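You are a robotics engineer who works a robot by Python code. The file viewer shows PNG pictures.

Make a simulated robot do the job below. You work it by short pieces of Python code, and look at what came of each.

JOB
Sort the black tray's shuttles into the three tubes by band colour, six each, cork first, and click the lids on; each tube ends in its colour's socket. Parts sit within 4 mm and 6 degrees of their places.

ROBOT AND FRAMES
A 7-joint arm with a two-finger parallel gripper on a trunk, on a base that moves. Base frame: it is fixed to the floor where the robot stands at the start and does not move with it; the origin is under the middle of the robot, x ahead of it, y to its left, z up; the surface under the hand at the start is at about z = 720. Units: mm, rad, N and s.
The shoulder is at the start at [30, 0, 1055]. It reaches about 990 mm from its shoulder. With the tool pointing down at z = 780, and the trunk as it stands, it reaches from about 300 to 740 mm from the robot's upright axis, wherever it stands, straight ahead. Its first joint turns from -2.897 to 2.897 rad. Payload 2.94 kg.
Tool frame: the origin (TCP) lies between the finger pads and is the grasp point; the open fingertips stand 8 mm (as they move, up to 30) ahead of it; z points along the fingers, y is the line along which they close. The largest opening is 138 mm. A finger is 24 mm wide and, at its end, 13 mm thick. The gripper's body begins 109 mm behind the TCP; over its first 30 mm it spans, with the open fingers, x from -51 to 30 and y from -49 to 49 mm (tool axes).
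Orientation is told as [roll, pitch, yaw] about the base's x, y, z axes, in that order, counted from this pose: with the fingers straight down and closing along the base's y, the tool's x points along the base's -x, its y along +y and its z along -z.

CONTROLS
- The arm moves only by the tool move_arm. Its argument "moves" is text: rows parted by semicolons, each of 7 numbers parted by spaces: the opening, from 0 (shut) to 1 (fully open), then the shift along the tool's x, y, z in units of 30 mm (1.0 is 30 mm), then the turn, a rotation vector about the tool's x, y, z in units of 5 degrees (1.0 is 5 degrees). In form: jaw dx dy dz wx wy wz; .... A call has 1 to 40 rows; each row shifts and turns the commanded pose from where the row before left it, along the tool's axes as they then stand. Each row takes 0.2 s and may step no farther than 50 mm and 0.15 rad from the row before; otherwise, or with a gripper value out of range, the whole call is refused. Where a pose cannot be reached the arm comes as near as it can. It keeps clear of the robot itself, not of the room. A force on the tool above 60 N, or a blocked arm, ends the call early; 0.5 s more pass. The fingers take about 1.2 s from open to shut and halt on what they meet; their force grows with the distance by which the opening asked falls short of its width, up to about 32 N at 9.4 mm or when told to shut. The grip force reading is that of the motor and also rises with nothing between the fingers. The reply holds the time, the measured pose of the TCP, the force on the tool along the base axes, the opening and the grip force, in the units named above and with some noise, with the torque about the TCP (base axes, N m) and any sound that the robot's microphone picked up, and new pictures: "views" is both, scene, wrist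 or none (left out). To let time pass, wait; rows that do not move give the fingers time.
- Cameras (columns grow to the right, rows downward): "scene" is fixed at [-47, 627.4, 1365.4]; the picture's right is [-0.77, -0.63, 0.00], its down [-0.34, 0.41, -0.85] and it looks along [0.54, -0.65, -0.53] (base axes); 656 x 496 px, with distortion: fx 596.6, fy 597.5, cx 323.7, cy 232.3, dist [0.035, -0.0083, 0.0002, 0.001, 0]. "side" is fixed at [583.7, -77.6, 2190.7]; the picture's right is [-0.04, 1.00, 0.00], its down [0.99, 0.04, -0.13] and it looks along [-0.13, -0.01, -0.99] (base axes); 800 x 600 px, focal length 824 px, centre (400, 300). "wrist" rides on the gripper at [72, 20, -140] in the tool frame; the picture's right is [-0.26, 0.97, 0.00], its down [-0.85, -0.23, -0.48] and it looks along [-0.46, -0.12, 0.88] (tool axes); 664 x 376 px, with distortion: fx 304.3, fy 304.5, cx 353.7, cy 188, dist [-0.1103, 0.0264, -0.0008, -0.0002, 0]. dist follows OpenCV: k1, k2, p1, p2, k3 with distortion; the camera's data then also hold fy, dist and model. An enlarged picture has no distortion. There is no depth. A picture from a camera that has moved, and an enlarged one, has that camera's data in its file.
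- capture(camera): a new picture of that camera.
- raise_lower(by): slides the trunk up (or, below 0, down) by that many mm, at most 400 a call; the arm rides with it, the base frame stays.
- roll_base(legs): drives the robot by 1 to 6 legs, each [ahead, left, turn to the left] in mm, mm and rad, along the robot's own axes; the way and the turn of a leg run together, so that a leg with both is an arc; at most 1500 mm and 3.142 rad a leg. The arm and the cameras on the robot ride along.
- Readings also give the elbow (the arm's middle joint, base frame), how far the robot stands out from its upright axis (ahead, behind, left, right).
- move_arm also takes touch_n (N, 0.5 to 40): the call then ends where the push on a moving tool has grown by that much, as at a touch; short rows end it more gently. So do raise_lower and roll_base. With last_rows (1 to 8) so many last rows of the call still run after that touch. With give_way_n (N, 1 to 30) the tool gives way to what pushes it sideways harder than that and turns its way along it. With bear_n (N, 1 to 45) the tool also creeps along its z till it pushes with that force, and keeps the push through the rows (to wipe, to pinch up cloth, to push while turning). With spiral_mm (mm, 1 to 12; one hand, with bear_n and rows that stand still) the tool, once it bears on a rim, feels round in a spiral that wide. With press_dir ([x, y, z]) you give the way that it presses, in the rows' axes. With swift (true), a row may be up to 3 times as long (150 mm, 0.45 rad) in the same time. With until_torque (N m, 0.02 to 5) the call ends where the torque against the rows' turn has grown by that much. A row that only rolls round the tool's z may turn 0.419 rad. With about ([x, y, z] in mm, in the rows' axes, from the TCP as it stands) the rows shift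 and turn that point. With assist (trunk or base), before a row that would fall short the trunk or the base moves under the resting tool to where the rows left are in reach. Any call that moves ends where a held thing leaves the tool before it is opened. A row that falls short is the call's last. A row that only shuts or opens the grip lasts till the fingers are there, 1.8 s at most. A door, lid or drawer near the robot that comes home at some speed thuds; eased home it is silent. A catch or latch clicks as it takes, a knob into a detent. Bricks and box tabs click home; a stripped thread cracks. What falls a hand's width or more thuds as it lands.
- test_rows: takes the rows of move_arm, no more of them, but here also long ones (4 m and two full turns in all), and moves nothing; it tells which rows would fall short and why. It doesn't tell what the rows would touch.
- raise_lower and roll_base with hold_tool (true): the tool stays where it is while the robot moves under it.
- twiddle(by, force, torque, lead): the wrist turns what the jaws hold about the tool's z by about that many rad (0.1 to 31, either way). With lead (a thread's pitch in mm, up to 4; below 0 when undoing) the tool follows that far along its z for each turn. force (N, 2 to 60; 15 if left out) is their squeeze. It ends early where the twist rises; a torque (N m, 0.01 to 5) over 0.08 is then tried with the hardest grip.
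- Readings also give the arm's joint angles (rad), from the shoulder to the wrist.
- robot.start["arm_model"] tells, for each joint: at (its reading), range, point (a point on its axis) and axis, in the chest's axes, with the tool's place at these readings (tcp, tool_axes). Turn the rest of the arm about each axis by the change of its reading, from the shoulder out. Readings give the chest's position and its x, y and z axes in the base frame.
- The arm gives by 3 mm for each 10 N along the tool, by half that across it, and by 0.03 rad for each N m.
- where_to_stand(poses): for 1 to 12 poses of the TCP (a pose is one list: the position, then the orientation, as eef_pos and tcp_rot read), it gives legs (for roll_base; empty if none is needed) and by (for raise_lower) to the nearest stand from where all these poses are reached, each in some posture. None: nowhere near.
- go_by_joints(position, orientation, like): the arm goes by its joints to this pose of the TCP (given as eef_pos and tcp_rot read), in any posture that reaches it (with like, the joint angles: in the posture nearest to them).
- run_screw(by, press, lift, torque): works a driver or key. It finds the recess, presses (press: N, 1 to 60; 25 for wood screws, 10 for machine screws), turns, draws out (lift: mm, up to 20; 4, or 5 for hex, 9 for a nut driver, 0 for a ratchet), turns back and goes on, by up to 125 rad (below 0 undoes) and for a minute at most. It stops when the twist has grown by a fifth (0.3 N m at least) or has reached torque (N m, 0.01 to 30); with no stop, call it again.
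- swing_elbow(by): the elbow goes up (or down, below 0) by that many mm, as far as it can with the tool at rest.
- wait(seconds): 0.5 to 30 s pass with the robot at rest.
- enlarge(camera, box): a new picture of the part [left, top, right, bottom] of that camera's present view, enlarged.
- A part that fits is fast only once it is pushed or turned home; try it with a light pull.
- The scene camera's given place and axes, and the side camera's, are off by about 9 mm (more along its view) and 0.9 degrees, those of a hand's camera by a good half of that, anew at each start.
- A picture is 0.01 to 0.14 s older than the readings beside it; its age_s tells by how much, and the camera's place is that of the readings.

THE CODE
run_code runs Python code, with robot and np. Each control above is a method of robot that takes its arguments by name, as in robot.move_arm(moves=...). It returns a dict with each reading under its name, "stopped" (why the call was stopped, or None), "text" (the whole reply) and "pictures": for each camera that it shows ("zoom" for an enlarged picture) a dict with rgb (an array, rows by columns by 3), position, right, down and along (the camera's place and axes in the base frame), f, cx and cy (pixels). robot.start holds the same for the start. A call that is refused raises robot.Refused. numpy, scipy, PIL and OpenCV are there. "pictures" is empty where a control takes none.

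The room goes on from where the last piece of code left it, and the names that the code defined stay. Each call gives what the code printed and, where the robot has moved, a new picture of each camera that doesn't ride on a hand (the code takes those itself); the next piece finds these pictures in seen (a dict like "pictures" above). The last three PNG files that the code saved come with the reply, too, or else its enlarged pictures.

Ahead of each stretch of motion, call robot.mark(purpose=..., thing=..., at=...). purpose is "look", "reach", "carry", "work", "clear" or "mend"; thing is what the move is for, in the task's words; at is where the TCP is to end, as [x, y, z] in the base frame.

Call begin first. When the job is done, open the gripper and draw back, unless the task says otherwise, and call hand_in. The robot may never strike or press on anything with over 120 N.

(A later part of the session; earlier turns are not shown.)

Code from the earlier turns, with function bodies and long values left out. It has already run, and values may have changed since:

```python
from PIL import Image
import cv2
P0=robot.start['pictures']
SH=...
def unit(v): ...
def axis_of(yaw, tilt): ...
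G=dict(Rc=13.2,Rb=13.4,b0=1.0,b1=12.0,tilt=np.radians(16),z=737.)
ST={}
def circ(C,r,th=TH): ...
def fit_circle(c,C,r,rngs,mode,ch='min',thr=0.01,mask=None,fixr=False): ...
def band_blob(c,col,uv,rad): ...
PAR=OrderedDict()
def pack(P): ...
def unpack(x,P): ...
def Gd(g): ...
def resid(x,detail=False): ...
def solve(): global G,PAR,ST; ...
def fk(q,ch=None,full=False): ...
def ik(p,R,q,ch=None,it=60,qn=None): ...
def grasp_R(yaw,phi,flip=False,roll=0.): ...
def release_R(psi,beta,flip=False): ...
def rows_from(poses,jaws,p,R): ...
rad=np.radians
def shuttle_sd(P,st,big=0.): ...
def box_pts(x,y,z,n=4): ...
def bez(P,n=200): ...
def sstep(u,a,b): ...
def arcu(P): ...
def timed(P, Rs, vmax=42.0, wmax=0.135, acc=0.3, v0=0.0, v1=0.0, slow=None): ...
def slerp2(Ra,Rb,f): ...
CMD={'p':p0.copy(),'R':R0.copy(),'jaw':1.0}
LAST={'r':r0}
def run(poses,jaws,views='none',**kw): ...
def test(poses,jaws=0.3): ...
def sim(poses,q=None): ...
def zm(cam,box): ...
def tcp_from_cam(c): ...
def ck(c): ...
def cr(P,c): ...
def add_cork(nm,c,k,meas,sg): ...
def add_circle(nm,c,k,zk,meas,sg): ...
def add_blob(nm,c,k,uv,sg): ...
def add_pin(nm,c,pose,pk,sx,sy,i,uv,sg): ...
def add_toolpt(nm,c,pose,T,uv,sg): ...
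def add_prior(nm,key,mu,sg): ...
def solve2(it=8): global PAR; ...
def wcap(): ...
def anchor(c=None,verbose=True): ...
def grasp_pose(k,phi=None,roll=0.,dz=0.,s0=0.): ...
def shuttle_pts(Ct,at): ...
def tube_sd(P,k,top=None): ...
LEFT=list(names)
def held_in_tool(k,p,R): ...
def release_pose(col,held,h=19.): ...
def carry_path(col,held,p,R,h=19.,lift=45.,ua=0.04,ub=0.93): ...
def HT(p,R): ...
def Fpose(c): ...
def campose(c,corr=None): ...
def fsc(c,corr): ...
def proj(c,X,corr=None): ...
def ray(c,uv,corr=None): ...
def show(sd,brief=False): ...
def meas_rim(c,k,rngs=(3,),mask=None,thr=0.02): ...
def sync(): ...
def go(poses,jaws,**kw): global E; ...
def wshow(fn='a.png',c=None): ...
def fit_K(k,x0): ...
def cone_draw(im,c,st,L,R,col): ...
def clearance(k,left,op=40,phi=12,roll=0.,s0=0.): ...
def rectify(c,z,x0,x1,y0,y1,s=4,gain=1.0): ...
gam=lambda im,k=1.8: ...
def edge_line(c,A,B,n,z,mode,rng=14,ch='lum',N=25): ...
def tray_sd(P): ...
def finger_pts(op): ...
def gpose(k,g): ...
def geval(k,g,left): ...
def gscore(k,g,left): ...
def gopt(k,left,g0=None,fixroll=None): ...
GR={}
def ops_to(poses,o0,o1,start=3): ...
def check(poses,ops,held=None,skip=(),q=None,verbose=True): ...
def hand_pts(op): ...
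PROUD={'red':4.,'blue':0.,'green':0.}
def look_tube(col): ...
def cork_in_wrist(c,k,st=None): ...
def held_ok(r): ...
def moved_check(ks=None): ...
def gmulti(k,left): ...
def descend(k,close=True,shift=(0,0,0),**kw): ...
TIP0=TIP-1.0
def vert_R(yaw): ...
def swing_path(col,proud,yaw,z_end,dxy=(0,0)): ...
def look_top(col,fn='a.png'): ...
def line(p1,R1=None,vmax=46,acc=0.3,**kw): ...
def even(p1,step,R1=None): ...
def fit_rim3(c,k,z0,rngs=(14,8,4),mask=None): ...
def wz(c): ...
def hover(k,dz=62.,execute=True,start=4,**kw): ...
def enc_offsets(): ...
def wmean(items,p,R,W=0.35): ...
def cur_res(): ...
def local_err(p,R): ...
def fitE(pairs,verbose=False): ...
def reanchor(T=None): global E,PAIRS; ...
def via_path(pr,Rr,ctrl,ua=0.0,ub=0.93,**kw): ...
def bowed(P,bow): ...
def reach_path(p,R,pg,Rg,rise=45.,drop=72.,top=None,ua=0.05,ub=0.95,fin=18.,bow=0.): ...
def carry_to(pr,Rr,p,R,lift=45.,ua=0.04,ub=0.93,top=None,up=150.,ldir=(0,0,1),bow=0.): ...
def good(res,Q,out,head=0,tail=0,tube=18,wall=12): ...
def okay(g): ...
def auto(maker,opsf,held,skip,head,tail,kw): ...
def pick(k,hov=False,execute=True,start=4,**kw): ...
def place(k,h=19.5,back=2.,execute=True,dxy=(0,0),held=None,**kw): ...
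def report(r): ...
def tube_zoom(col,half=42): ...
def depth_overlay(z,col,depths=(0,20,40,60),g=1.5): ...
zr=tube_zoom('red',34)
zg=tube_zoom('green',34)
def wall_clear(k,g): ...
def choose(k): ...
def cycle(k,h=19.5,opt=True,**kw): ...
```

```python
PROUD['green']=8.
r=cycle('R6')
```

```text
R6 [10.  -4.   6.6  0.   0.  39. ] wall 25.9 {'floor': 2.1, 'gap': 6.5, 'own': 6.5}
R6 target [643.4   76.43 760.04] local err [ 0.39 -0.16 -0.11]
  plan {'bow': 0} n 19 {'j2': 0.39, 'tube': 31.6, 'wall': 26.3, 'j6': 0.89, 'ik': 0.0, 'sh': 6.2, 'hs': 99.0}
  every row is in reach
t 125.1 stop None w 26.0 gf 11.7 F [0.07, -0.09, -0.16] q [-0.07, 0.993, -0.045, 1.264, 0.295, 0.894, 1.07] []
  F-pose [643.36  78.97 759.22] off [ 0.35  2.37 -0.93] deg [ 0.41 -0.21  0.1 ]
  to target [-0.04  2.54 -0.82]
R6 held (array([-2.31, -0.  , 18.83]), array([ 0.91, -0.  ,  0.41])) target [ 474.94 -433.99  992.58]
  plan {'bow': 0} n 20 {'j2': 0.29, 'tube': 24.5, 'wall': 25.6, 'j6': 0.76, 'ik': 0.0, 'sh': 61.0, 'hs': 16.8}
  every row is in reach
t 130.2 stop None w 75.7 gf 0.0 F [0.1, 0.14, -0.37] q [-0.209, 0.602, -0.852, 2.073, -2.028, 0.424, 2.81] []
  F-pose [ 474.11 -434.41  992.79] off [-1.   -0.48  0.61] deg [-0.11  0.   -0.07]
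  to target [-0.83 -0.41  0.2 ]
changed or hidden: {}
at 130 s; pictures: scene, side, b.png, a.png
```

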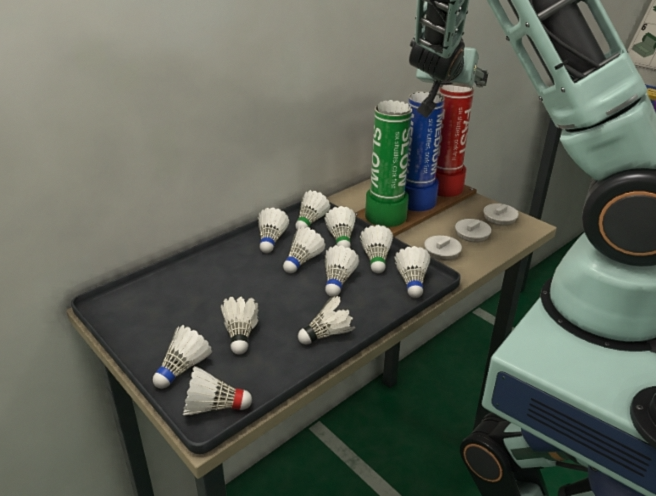

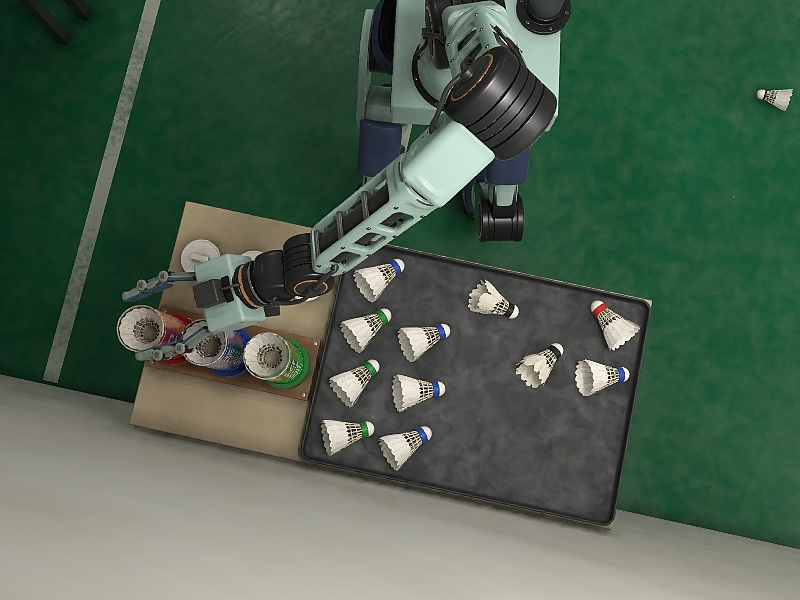

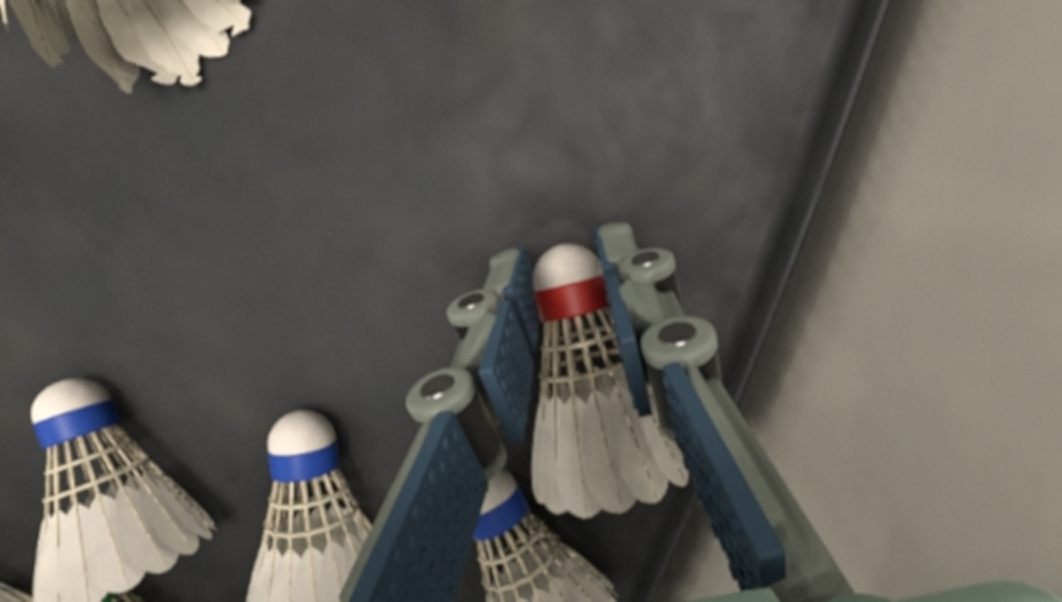

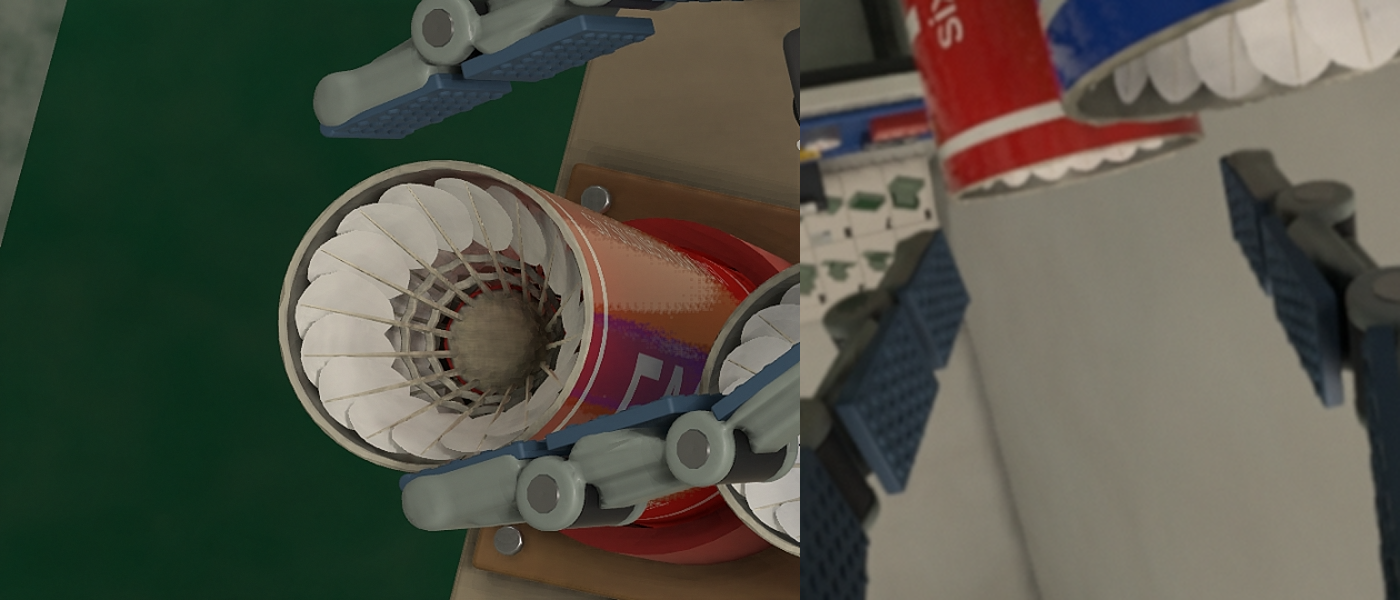

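```python
def held_in_tool(k,p,R):
    Ct=R.T@(np.r_[ST[k][:2],G['z']]-p)*[1,0,1]; g=GR[k]; pg,Rg=gpose(k,g); C0=Rg.T@(np.r_[ST[k][:2],G['z']]-pg)*[1,0,1]
    Ct=0.5*(Ct+C0); Ct[0]=max(Ct[0],0)
    return Ct,unit(R.T@axis_of(ST[k][2],G['tilt'])*[1,0,1])
r=cycle('B3',h=20.5)
```

```text
B3 [12.  0.  8.  0.  0. 40.] wall 189.8 {'floor': 2.6, 'gap': 7.0, 'own': 7.0}
B3 target [440.87   2.02 758.58] local err [ 0.26  0.31 -0.13]
  plan {'bow': -60} n 20 {'j2': -0.02, 'tube': 29.6, 'wall': 114.3, 'j6': 0.61, 'ik': 0.0, 'sh': 6.6, 'hs': 99.0}
  every row is in reach
Traceback (most recent call last):
  File "code59", line 6, in <module>
    r=cycle('B3',h=20.5)
  File "code57", line 12, in cycle
    r=pick(k,**kw); wshow('b.png')
  File "code52", line 34, in pick
    assert tt=='every row is in reach' and okay(gd)
           ^^^^^^^^^^^^^^^^^^^^^^^^^^^^^^^^^^^^^^^^
AssertionError
at 130 s; pictures: scene, side
```

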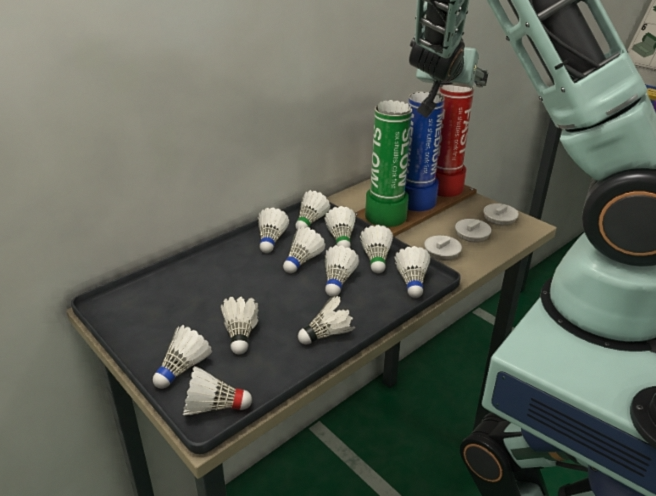

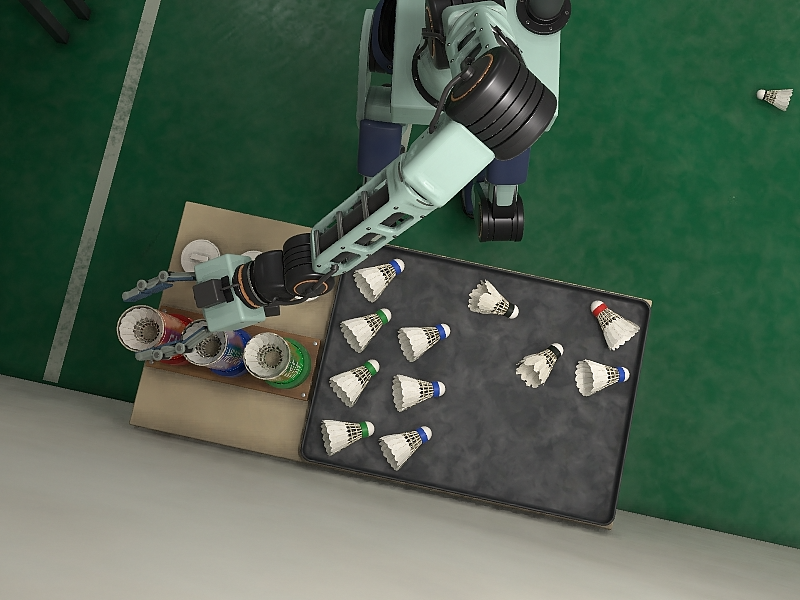

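```python
k='B3'; pg,Rg=gpose(k,GR[k])
for bow in (0,30,60):
  for ua,ub in ((0.05,0.95),(0.15,1.0),(0.0,0.8)):
    poses=reach_path(CMD['p'],CMD['R'],pg,Rg,bow=bow,ua=ua,ub=ub); res,Q,out=check(poses,ops_to(poses,76,40,4),verbose=False); print(bow,ua,ub,len(poses),good(res,Q,out,3,0),np.array(out['tube'])[:12].round())
```

```text
0 0.05 0.95 20 {'j2': 0.13, 'tube': 8.0, 'wall': 114.3, 'j6': 0.61, 'ik': 0.0, 'sh': 7.0, 'hs': 99.0} [  6.   8.  14.  33.  31.  17.   8.  13.  36.  73. 111. 145.]
0 0.15 1.0 20 {'j2': 0.12, 'tube': 8.0, 'wall': 114.3, 'j6': 0.61, 'ik': 0.0, 'sh': 7.0, 'hs': 99.0} [  6.   8.  13.  34.  33.  18.   8.  16.  41.  76. 111. 144.]
0 0.0 0.8 20 {'j2': 0.15, 'tube': 9.3, 'wall': 114.3, 'j6': 0.61, 'ik': 0.0, 'sh': 7.0, 'hs': 99.0} [  6.   8.  21.  32.  29.  16.   9.  10.  26.  62. 102. 123.]
30 0.05 0.95 20 {'j2': 0.2, 'tube': 7.7, 'wall': 114.3, 'j6': 0.61, 'ik': 0.0, 'sh': 7.0, 'hs': 99.0} [  6.   7.  13.  33.  31.  17.   8.   9.  29.  64. 102. 141.]
30 0.15 1.0 20 {'j2': 0.2, 'tube': 7.4, 'wall': 114.3, 'j6': 0.61, 'ik': 0.0, 'sh': 7.0, 'hs': 99.0} [  6.   7.  12.  31.  33.  18.   7.  12.  33.  67. 102. 137.]
30 0.0 0.8 21 {'j2': 0.21, 'tube': 7.8, 'wall': 114.3, 'j6': 0.61, 'ik': 0.0, 'sh': 7.0, 'hs': 99.0} [  6.   8.  17.  32.  30.  18.  11.   8.  11.  37.  71. 109.]
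60 0.05 0.95 20 {'j2': 0.26, 'tube': 3.7, 'wall': 114.3, 'j6': 0.61, 'ik': 0.0, 'sh': 7.0, 'hs': 99.0} [  6.   7.  12.  34.  31.  17.   8.   4.  18.  55.  95. 136.]
60 0.15 1.0 20 {'j2': 0.27, 'tube': 4.1, 'wall': 114.3, 'j6': 0.61, 'ik': 0.0, 'sh': 7.0, 'hs': 99.0} [  6.   7.  11.  29.  33.  18.   8.   4.  22.  58.  95. 132.]
60 0.0 0.8 21 {'j2': 0.25, 'tube': 5.2, 'wall': 114.3, 'j6': 0.61, 'ik': 0.0, 'sh': 7.0, 'hs': 99.0} [  6.   7.  17.  32.  30.  18.  11.   5.   6.  27.  64. 102.]
at 130 s; pictures: none, as the robot has not moved
```

```python
_rp,_ct=reach_path,carry_to
def reach_path2(p,R,pg,Rg,dtop=0,rise=45.,**kw): return _rp(p,R,pg,Rg,rise=rise,top=p[2]+rise+12+dtop,**kw)
def carry_to2(pr,Rr,p,R,dtop=0,**kw): return _ct(pr,Rr,p,R,top=pr[2]+62+dtop,**kw)
reach_path,carry_to=reach_path2,carry_to2
COMB=sorted([(b,t) for b in (0,30,60,90,120,160,-30) for t in (0,20,45,75)],key=lambda c:abs(c[0])+1.2*c[1]+(25 if c[0]<0 else 0))
def auto(maker,opsf,held,skip,head,tail,kw):
    for b,t in COMB:
        extra=dict(bow=b,dtop=t); poses=maker(**kw,**extra); ops=opsf(poses); res,Q,out=check(poses,ops,held,skip,verbose=False); g=good(res,Q,out,head,tail)
        if okay(g): break
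    print('  plan',extra,'n',len(poses),g); return poses,ops,g
def okay(g): return g['j2']>=0.14 and g['tube']>=20 and g['wall']>=15 and g['ik']<1 and g['sh']>2.5 and g['hs']>3
r=cycle('B3',h=20.5)
```

```text
B3 [12.  0.  8.  0.  0. 40.] wall 189.8 {'floor': 2.6, 'gap': 7.0, 'own': 7.0}
B3 target [440.87   2.02 758.58] local err [ 0.26  0.31 -0.13]
  plan {'bow': 30, 'dtop': 45} n 20 {'j2': 0.16, 'tube': 32.9, 'wall': 114.3, 'j6': 0.61, 'ik': 0.0, 'sh': 6.6, 'hs': 99.0}
  every row is in reach
t 135.2 stop None w 25.7 gf 13.7 F [-0.5, -0.02, 0.11] q [-0.035, 0.66, -0.173, 2.009, 0.476, 0.648, 0.616] []
  F-pose [439.59   2.76 758.39] off [-1.02  1.05 -0.32] deg [-0.15  0.03  0.05]
  to target [-1.28  0.74 -0.18]
B3 held (array([ 0. ,  0. , 18.5]), array([0.9 , 0.  , 0.43])) target [ 491.57 -340.1   996.02]
  plan {'bow': 30, 'dtop': 0} n 17 {'j2': 0.2, 'tube': 34.8, 'wall': 132.9, 'j6': 0.63, 'ik': 0.0, 'sh': 40.0, 'hs': 24.0}
  every row is in reach
t 139.7 stop None w 76.1 gf 0.0 F [0.16, -0.08, 0.11] q [-0.503, 0.593, -0.916, 2.089, -1.466, 0.506, 2.426] []
  F-pose [ 493.15 -340.42  995.43] off [ 1.43 -0.42 -0.14] deg [ 0.04 -0.08  0.15]
  to target [ 1.58 -0.32 -0.59]
changed or hidden: {'B1': (-0.12, 6, -5), 'G1': (0.7, 3, 5)}
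at 140 s; pictures: scene, side, b.png, a.png
```

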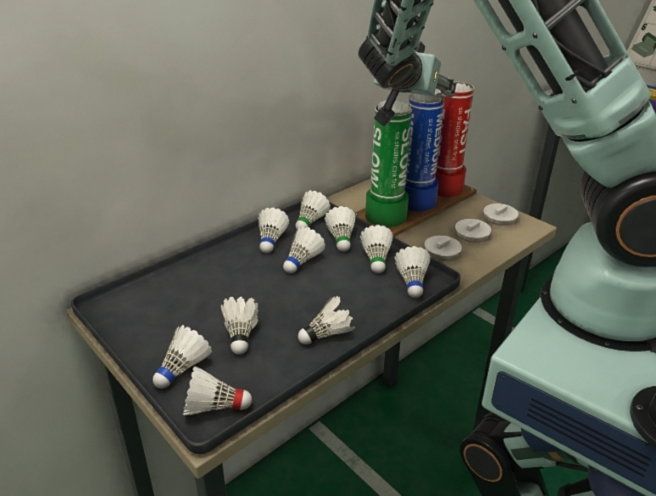

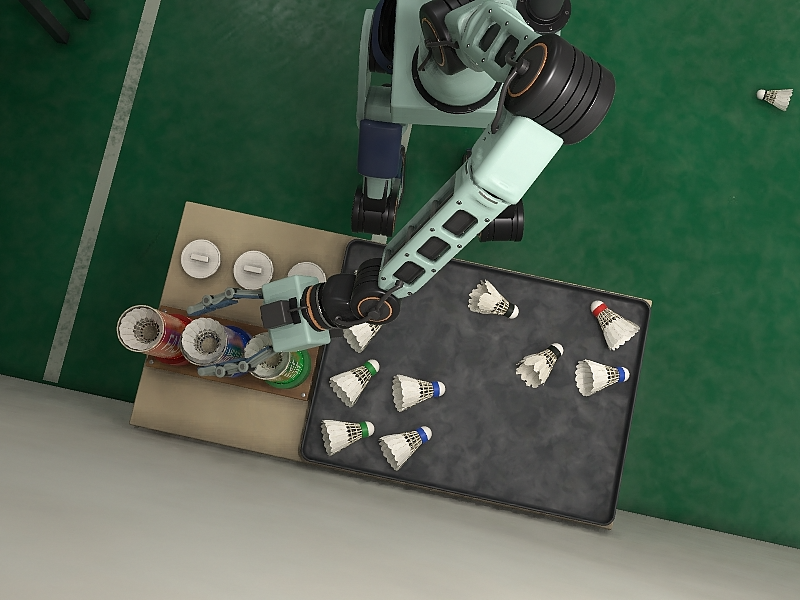

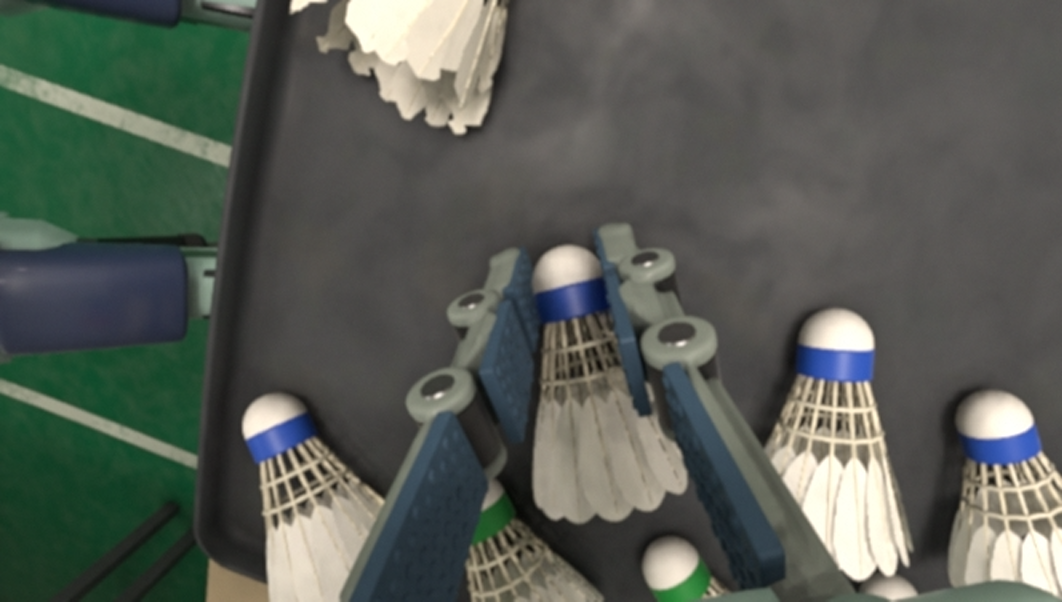

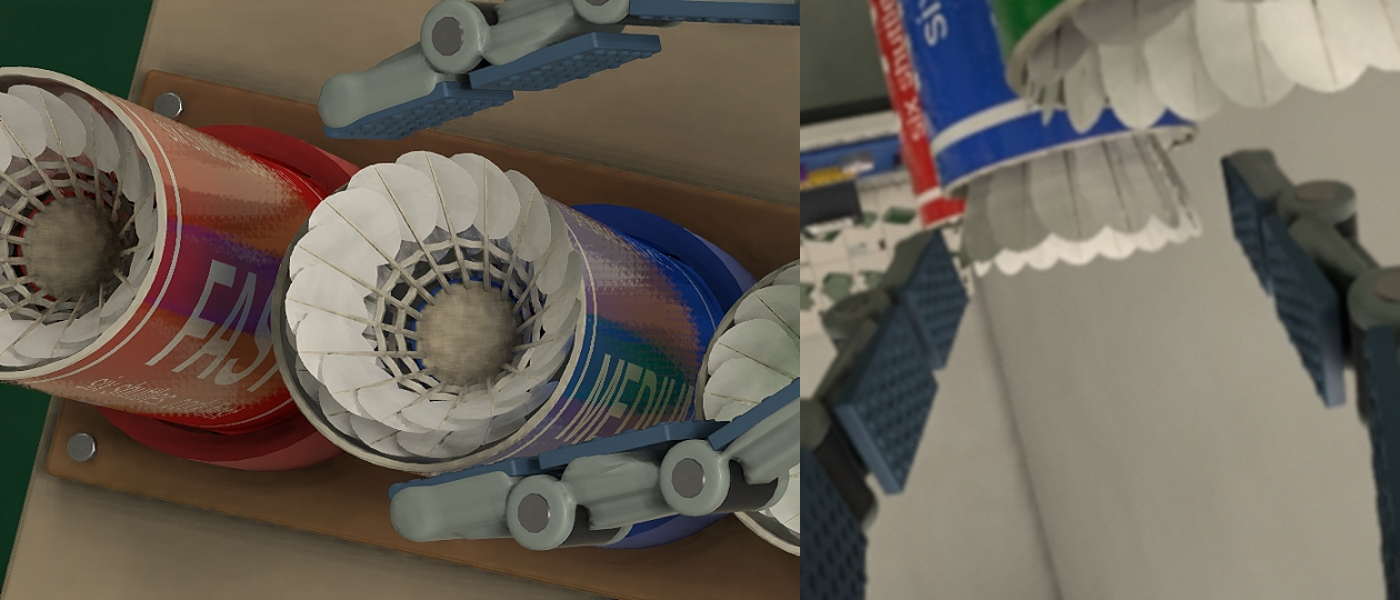

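```python
PROUD['blue']=24.
JR=84/138
choose('B5'); r=pick('B5',start=5,rise=60.); wshow('b.png')
if held_ok(r):
    r=place('B5',h=44,back=5.); look_tube('blue'); moved_check()
```

```text
B5 [12.  0.  8.  0.  0. 40.] wall 104.4 {'floor': 2.6, 'gap': 7.0, 'own': 7.0}
B5 target [541.01  -2.22 758.58] local err [ 0.15  0.46 -0.27]
  plan {'bow': 0, 'dtop': 0} n 19 {'j2': 0.25, 'tube': 25.3, 'wall': 104.4, 'j6': 0.73, 'ik': 0.0, 'sh': 6.8, 'hs': 99.0}
  every row is in reach
t 144.5 stop None w 25.9 gf 12.0 F [-0.15, 0.09, -0.03] q [0.0, 0.805, -0.15, 1.682, 0.454, 0.768, 0.956] []
  F-pose [540.59  -2.23 759.39] off [-0.28  0.45  0.54] deg [ 0.08 -0.08 -0.01]
  to target [-0.42 -0.01  0.81]
B5 held (array([ 0.  ,  0.  , 19.11]), array([ 0.9 , -0.  ,  0.44])) target [ 490.66 -336.7  1019.84]
  plan {'bow': 0, 'dtop': 0} n 17 {'j2': 0.23, 'tube': 52.4, 'wall': 104.5, 'j6': 0.75, 'ik': 0.0, 'sh': 35.4, 'hs': 26.9}
  every row is in reach
t 149.0 stop None w 83.7 gf 0.1 F [-0.19, -0.05, -0.19] q [-0.515, 0.511, -0.915, 2.08, -1.405, 0.555, 2.304] []
  F-pose [ 491.47 -336.62 1020.15] off [ 0.74 -0.04  0.72] deg [ 0.09 -0.11 -0.07]
  to target [0.81 0.08 0.32]
changed or hidden: {'B1': (-0.27, 6, -6), 'G1': (0.83, 0, 1)}
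at 149 s; pictures: scene, side, b.png, a.png
```

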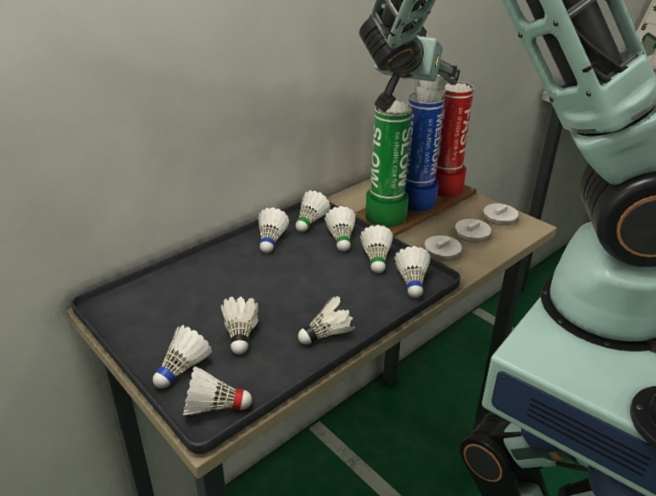

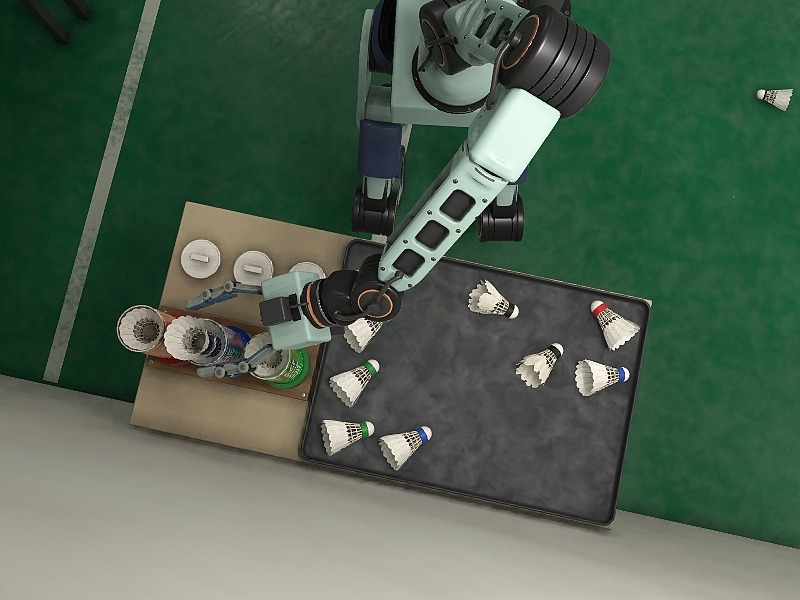

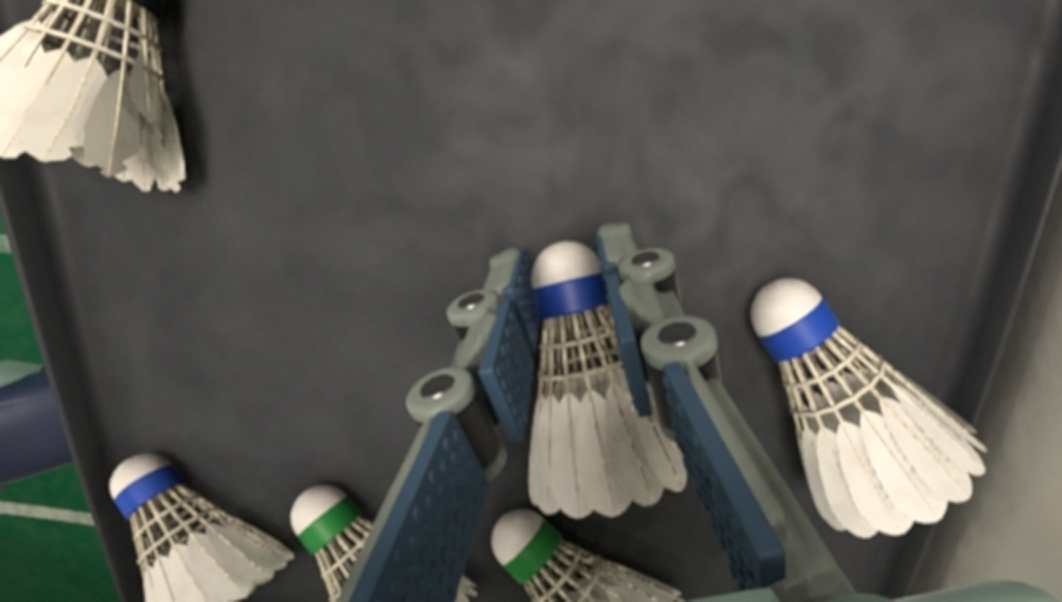

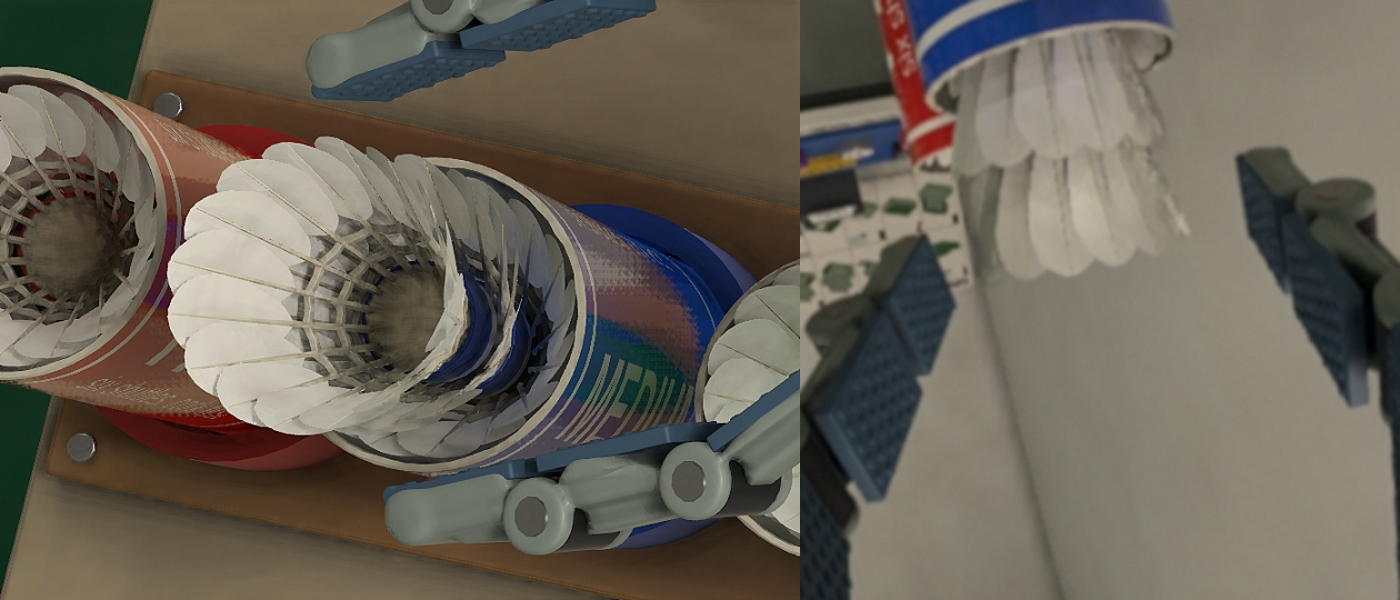

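```python
PROUD['blue']=52.
JP=7.0/138
poses=swing_path('blue',48,rad(100),30,dxy=(-2,-10))
pe=poses[-1][0]; Rv=poses[-1][1]
poses=poses+[(pe+[0.5,3,-6],Rv),(pe+[1.2,7,-11],Rv)]
ops=ops_to(poses,84,7,start=5)
res,Q,out=check(poses,ops); print(test(poses),np.array(out['tube']).round())
robot.mark(purpose='reach',thing='top shuttle in the blue tube',at=poses[-1][0].round().tolist())
r=go(poses,[o/138 for o in ops])
zc=look_top('blue')
```

```text
n 16 {'tube': (-33.1, 15), 'wall': (107.8, 15), 'sh': (99.0, 0), 'floor': (257.9, 15), 'held_sh': (99.0, 0), 'tray': (298.0, 0)} ikerr 0.0 min j6 0.8 end [ 0.66  0.63  0.    1.16 -0.    1.35  0.74]
every row is in reach [  7.   7.   7.  12.  14.  13.  14.  15.  17.  18.  11.  -7. -19. -23. -29. -33.]
t 152.6 stop None w 7.7 gf 0.2 F [-0.6, 0.3, 0.7] q [0.457, 0.646, -0.349, 1.162, 0.213, 1.367, 0.611] []
  F-pose [ 495.28 -360.59 1014.04] off [0.09 0.06 2.06] deg [ 0.03 -0.19  0.21]
at 153 s; pictures: scene, side, a.png
```

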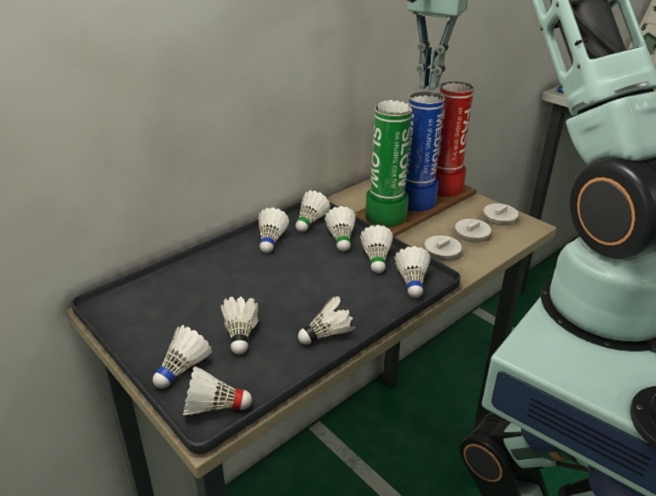

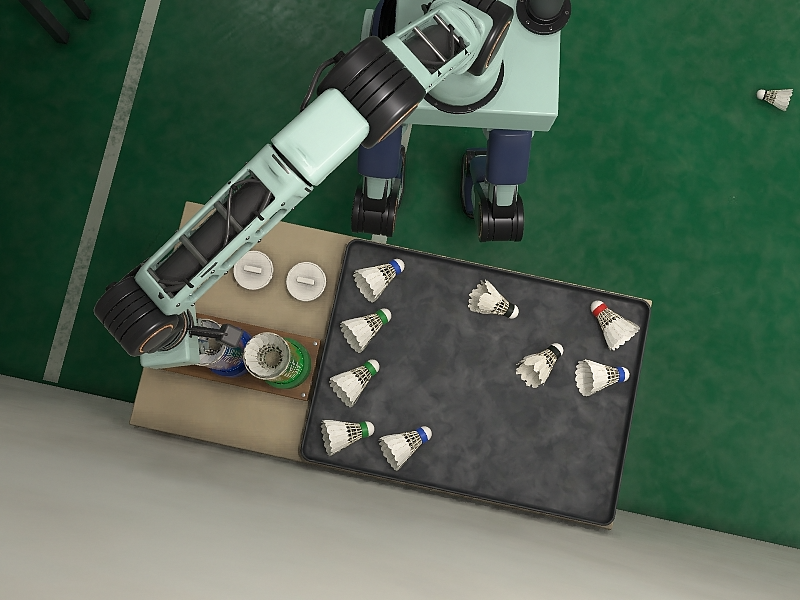

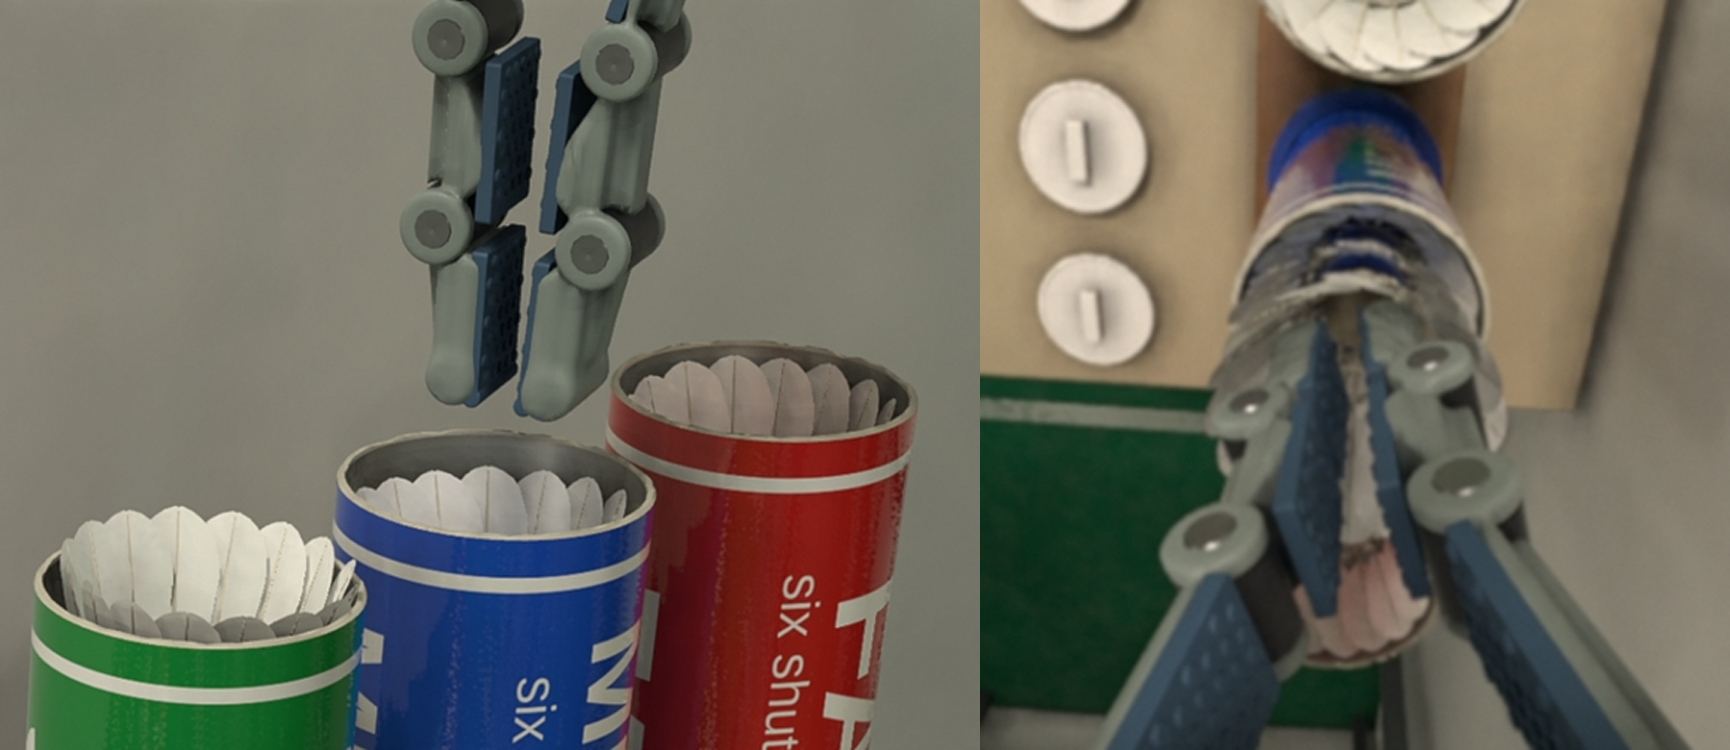

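```python
c_old=LAST['c']; c=wcap(); LAST['c']=c; print(c.get('age_s'),c_old.get('age_s'))
Image.fromarray(np.vstack([cv2.resize(c_old['rgb'],None,fx=1.7,fy=1.7),cv2.resize(c['rgb'],None,fx=1.7,fy=1.7)])).save('a.png')
Image.fromarray(np.hstack([zm('side',[90,190,370,450])['rgb'][:500],zm('scene',[330,60,580,300])['rgb'][:500]])).save('b.png')
Image.fromarray(cv2.resize(gam(c['rgb'][80:220,280:430],1.3),None,fx=6,fy=6,interpolation=cv2.INTER_CUBIC)).save('c.png')
```

```text
0.085 0.082
at 153 s; pictures: a.png, b.png, c.png
```

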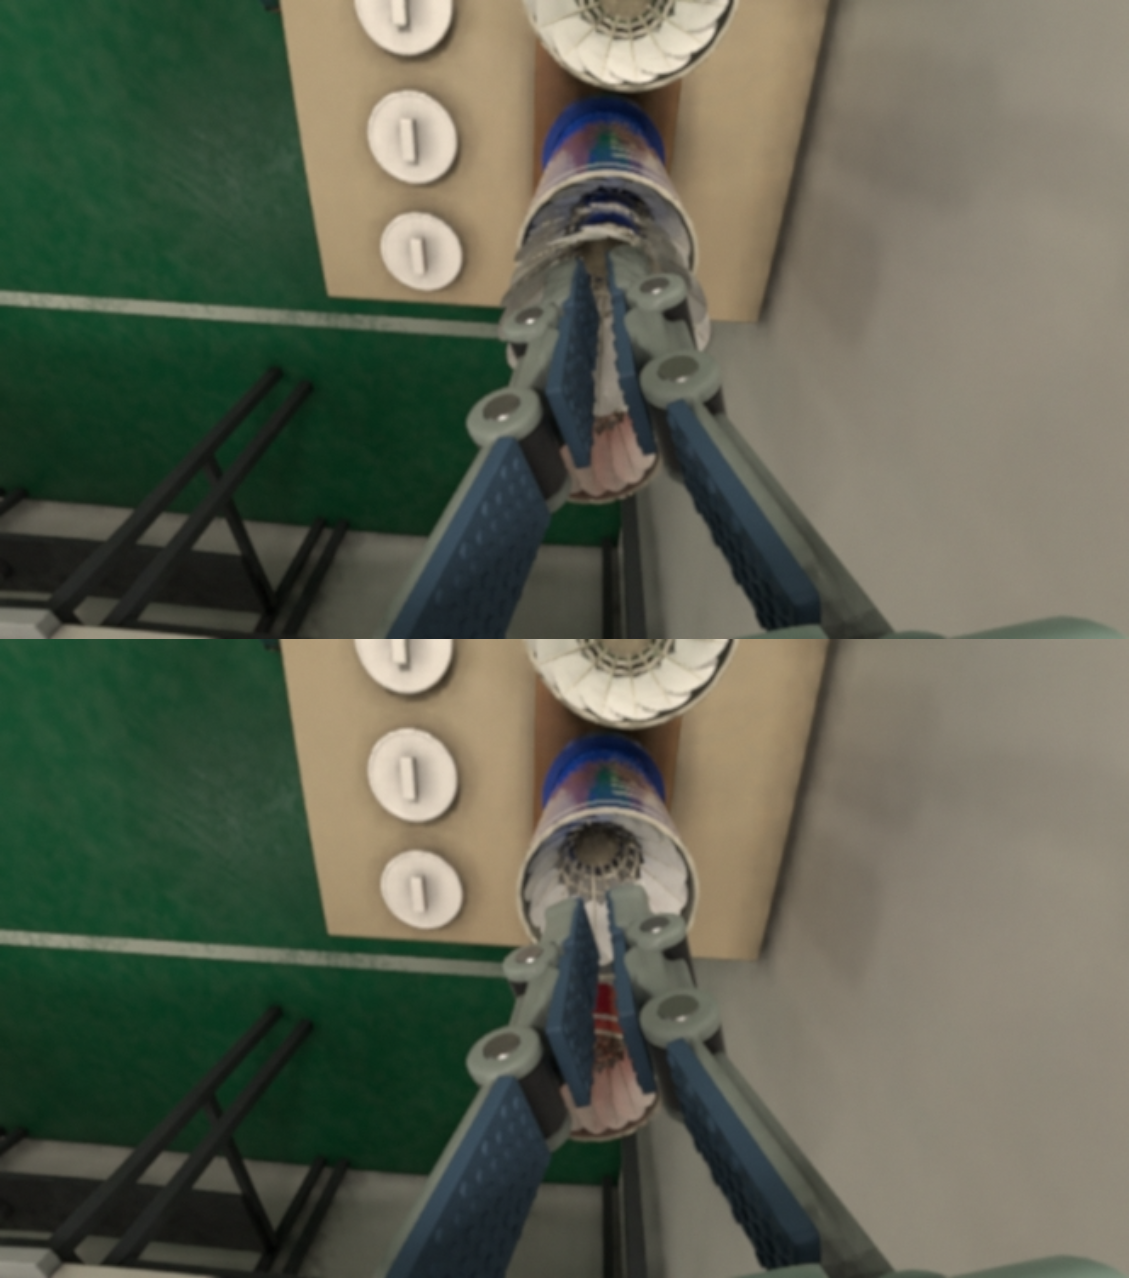

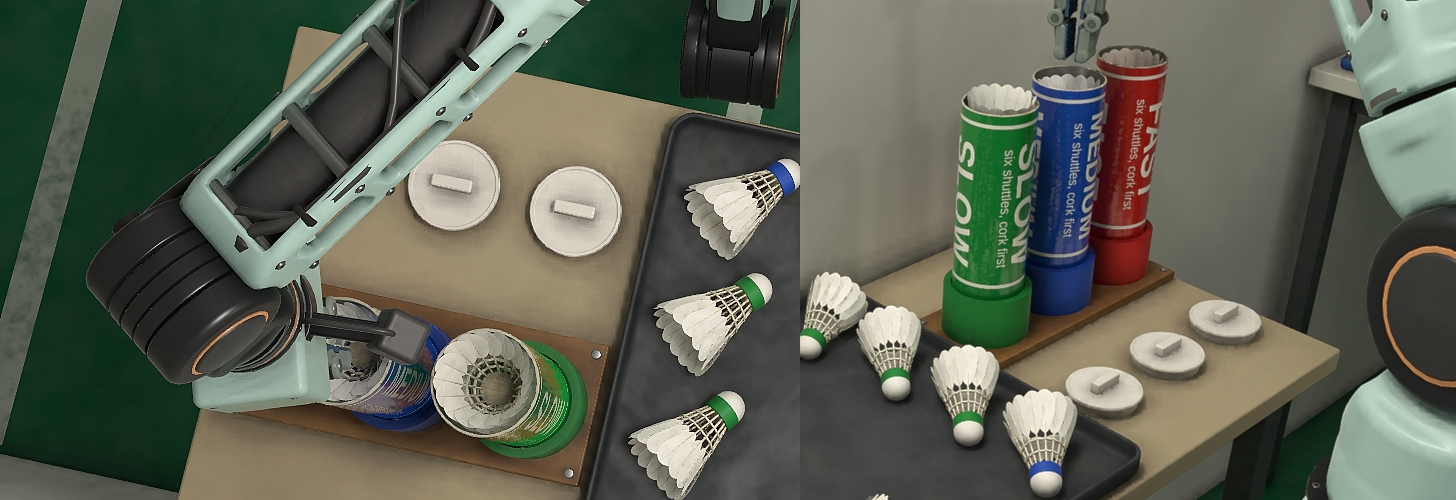

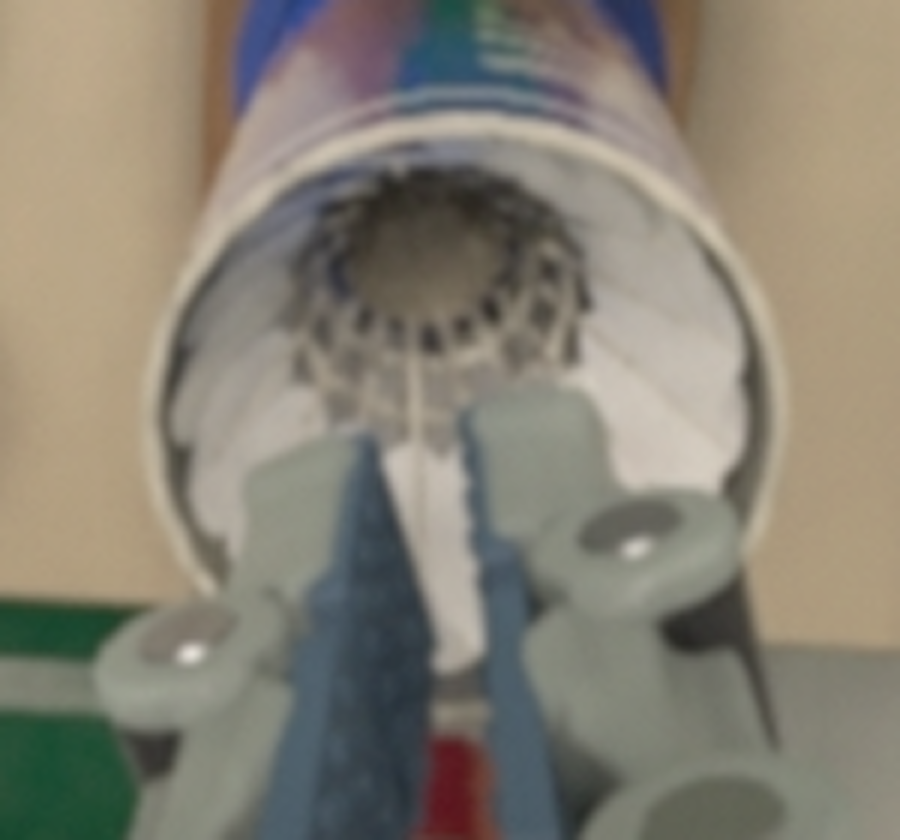

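```python
def rim_in(c,col,z=None,rngs=(6,4,3),sel=None):
    z=PAR['tz'][0] if z is None else z
    x,m,nr,ok,e=fit_circle(c,np.r_[PAR[col],z],PAR['tz'][1],rngs,'ridge',thr=0.02,fixr=True,mask=sel); return x[:2],ok.sum(),e,(m,nr,ok)
xy,n,e,ms=rim_in(c,'blue',sel=lambda m:m[:,1]<165); F=Fpose(c); LAST['F']=F; print(xy,n,e,'hand',F[:3,3],'rel',F[:2,3]-xy)
xy2,n,e,_=rim_in(zc,'blue'); print('scene',xy2,n,e)
cen=CMD['p'][:2]-(F[:2,3]-xy)
def zpose(xy,tipz): return (np.r_[xy,PAR['tz'][0]+tipz+TIP0-(LAST['F'][2,3]-CMD['p'][2])*0.5],CMD['R'])
robot.mark(purpose='work',thing='push the stack down the blue tube',at=zpose(cen,-76)[0].round().tolist())
poses=[zpose(cen,z) for z in (12,0,-12,-20)]
r=go(poses,JP)
poses=[zpose(cen,z) for z in list(np.arange(-25,-41,-5.))+list(np.arange(-42.5,-58,-2.5))]
r=go(poses,JP,touch_n=3.0)
if r['stopped']: reanchor()
zc=look_top('blue')
```

```text
[ 497.09 -360.34] 20 0.32590567189128755 hand [ 495.03 -361.05 1014.02] rel [-2.06 -0.71]
scene [ 496.37 -357.66] 28 0.25966873111108846
t 154.6 stop None w 7.7 gf 0.0 F [0.7, 0.1, -0.4] q [0.452, 0.672, -0.342, 1.232, 0.222, 1.271, 0.604] []
  F-pose [ 497.52 -359.21  972.36] off [0.29 0.67 0.06] deg [ 0.03 -0.14  0.15]
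t 157.3 stop None w 7.2 gf 0.1 F [0.3, -0.2, 0.0] q [0.454, 0.703, -0.335, 1.286, 0.232, 1.187, 0.595] []
  F-pose [ 498.01 -359.7   935.74] off [0.78 0.19 0.03] deg [ 0.04 -0.22  0.12]
at 157 s; pictures: scene, side, a.png
```

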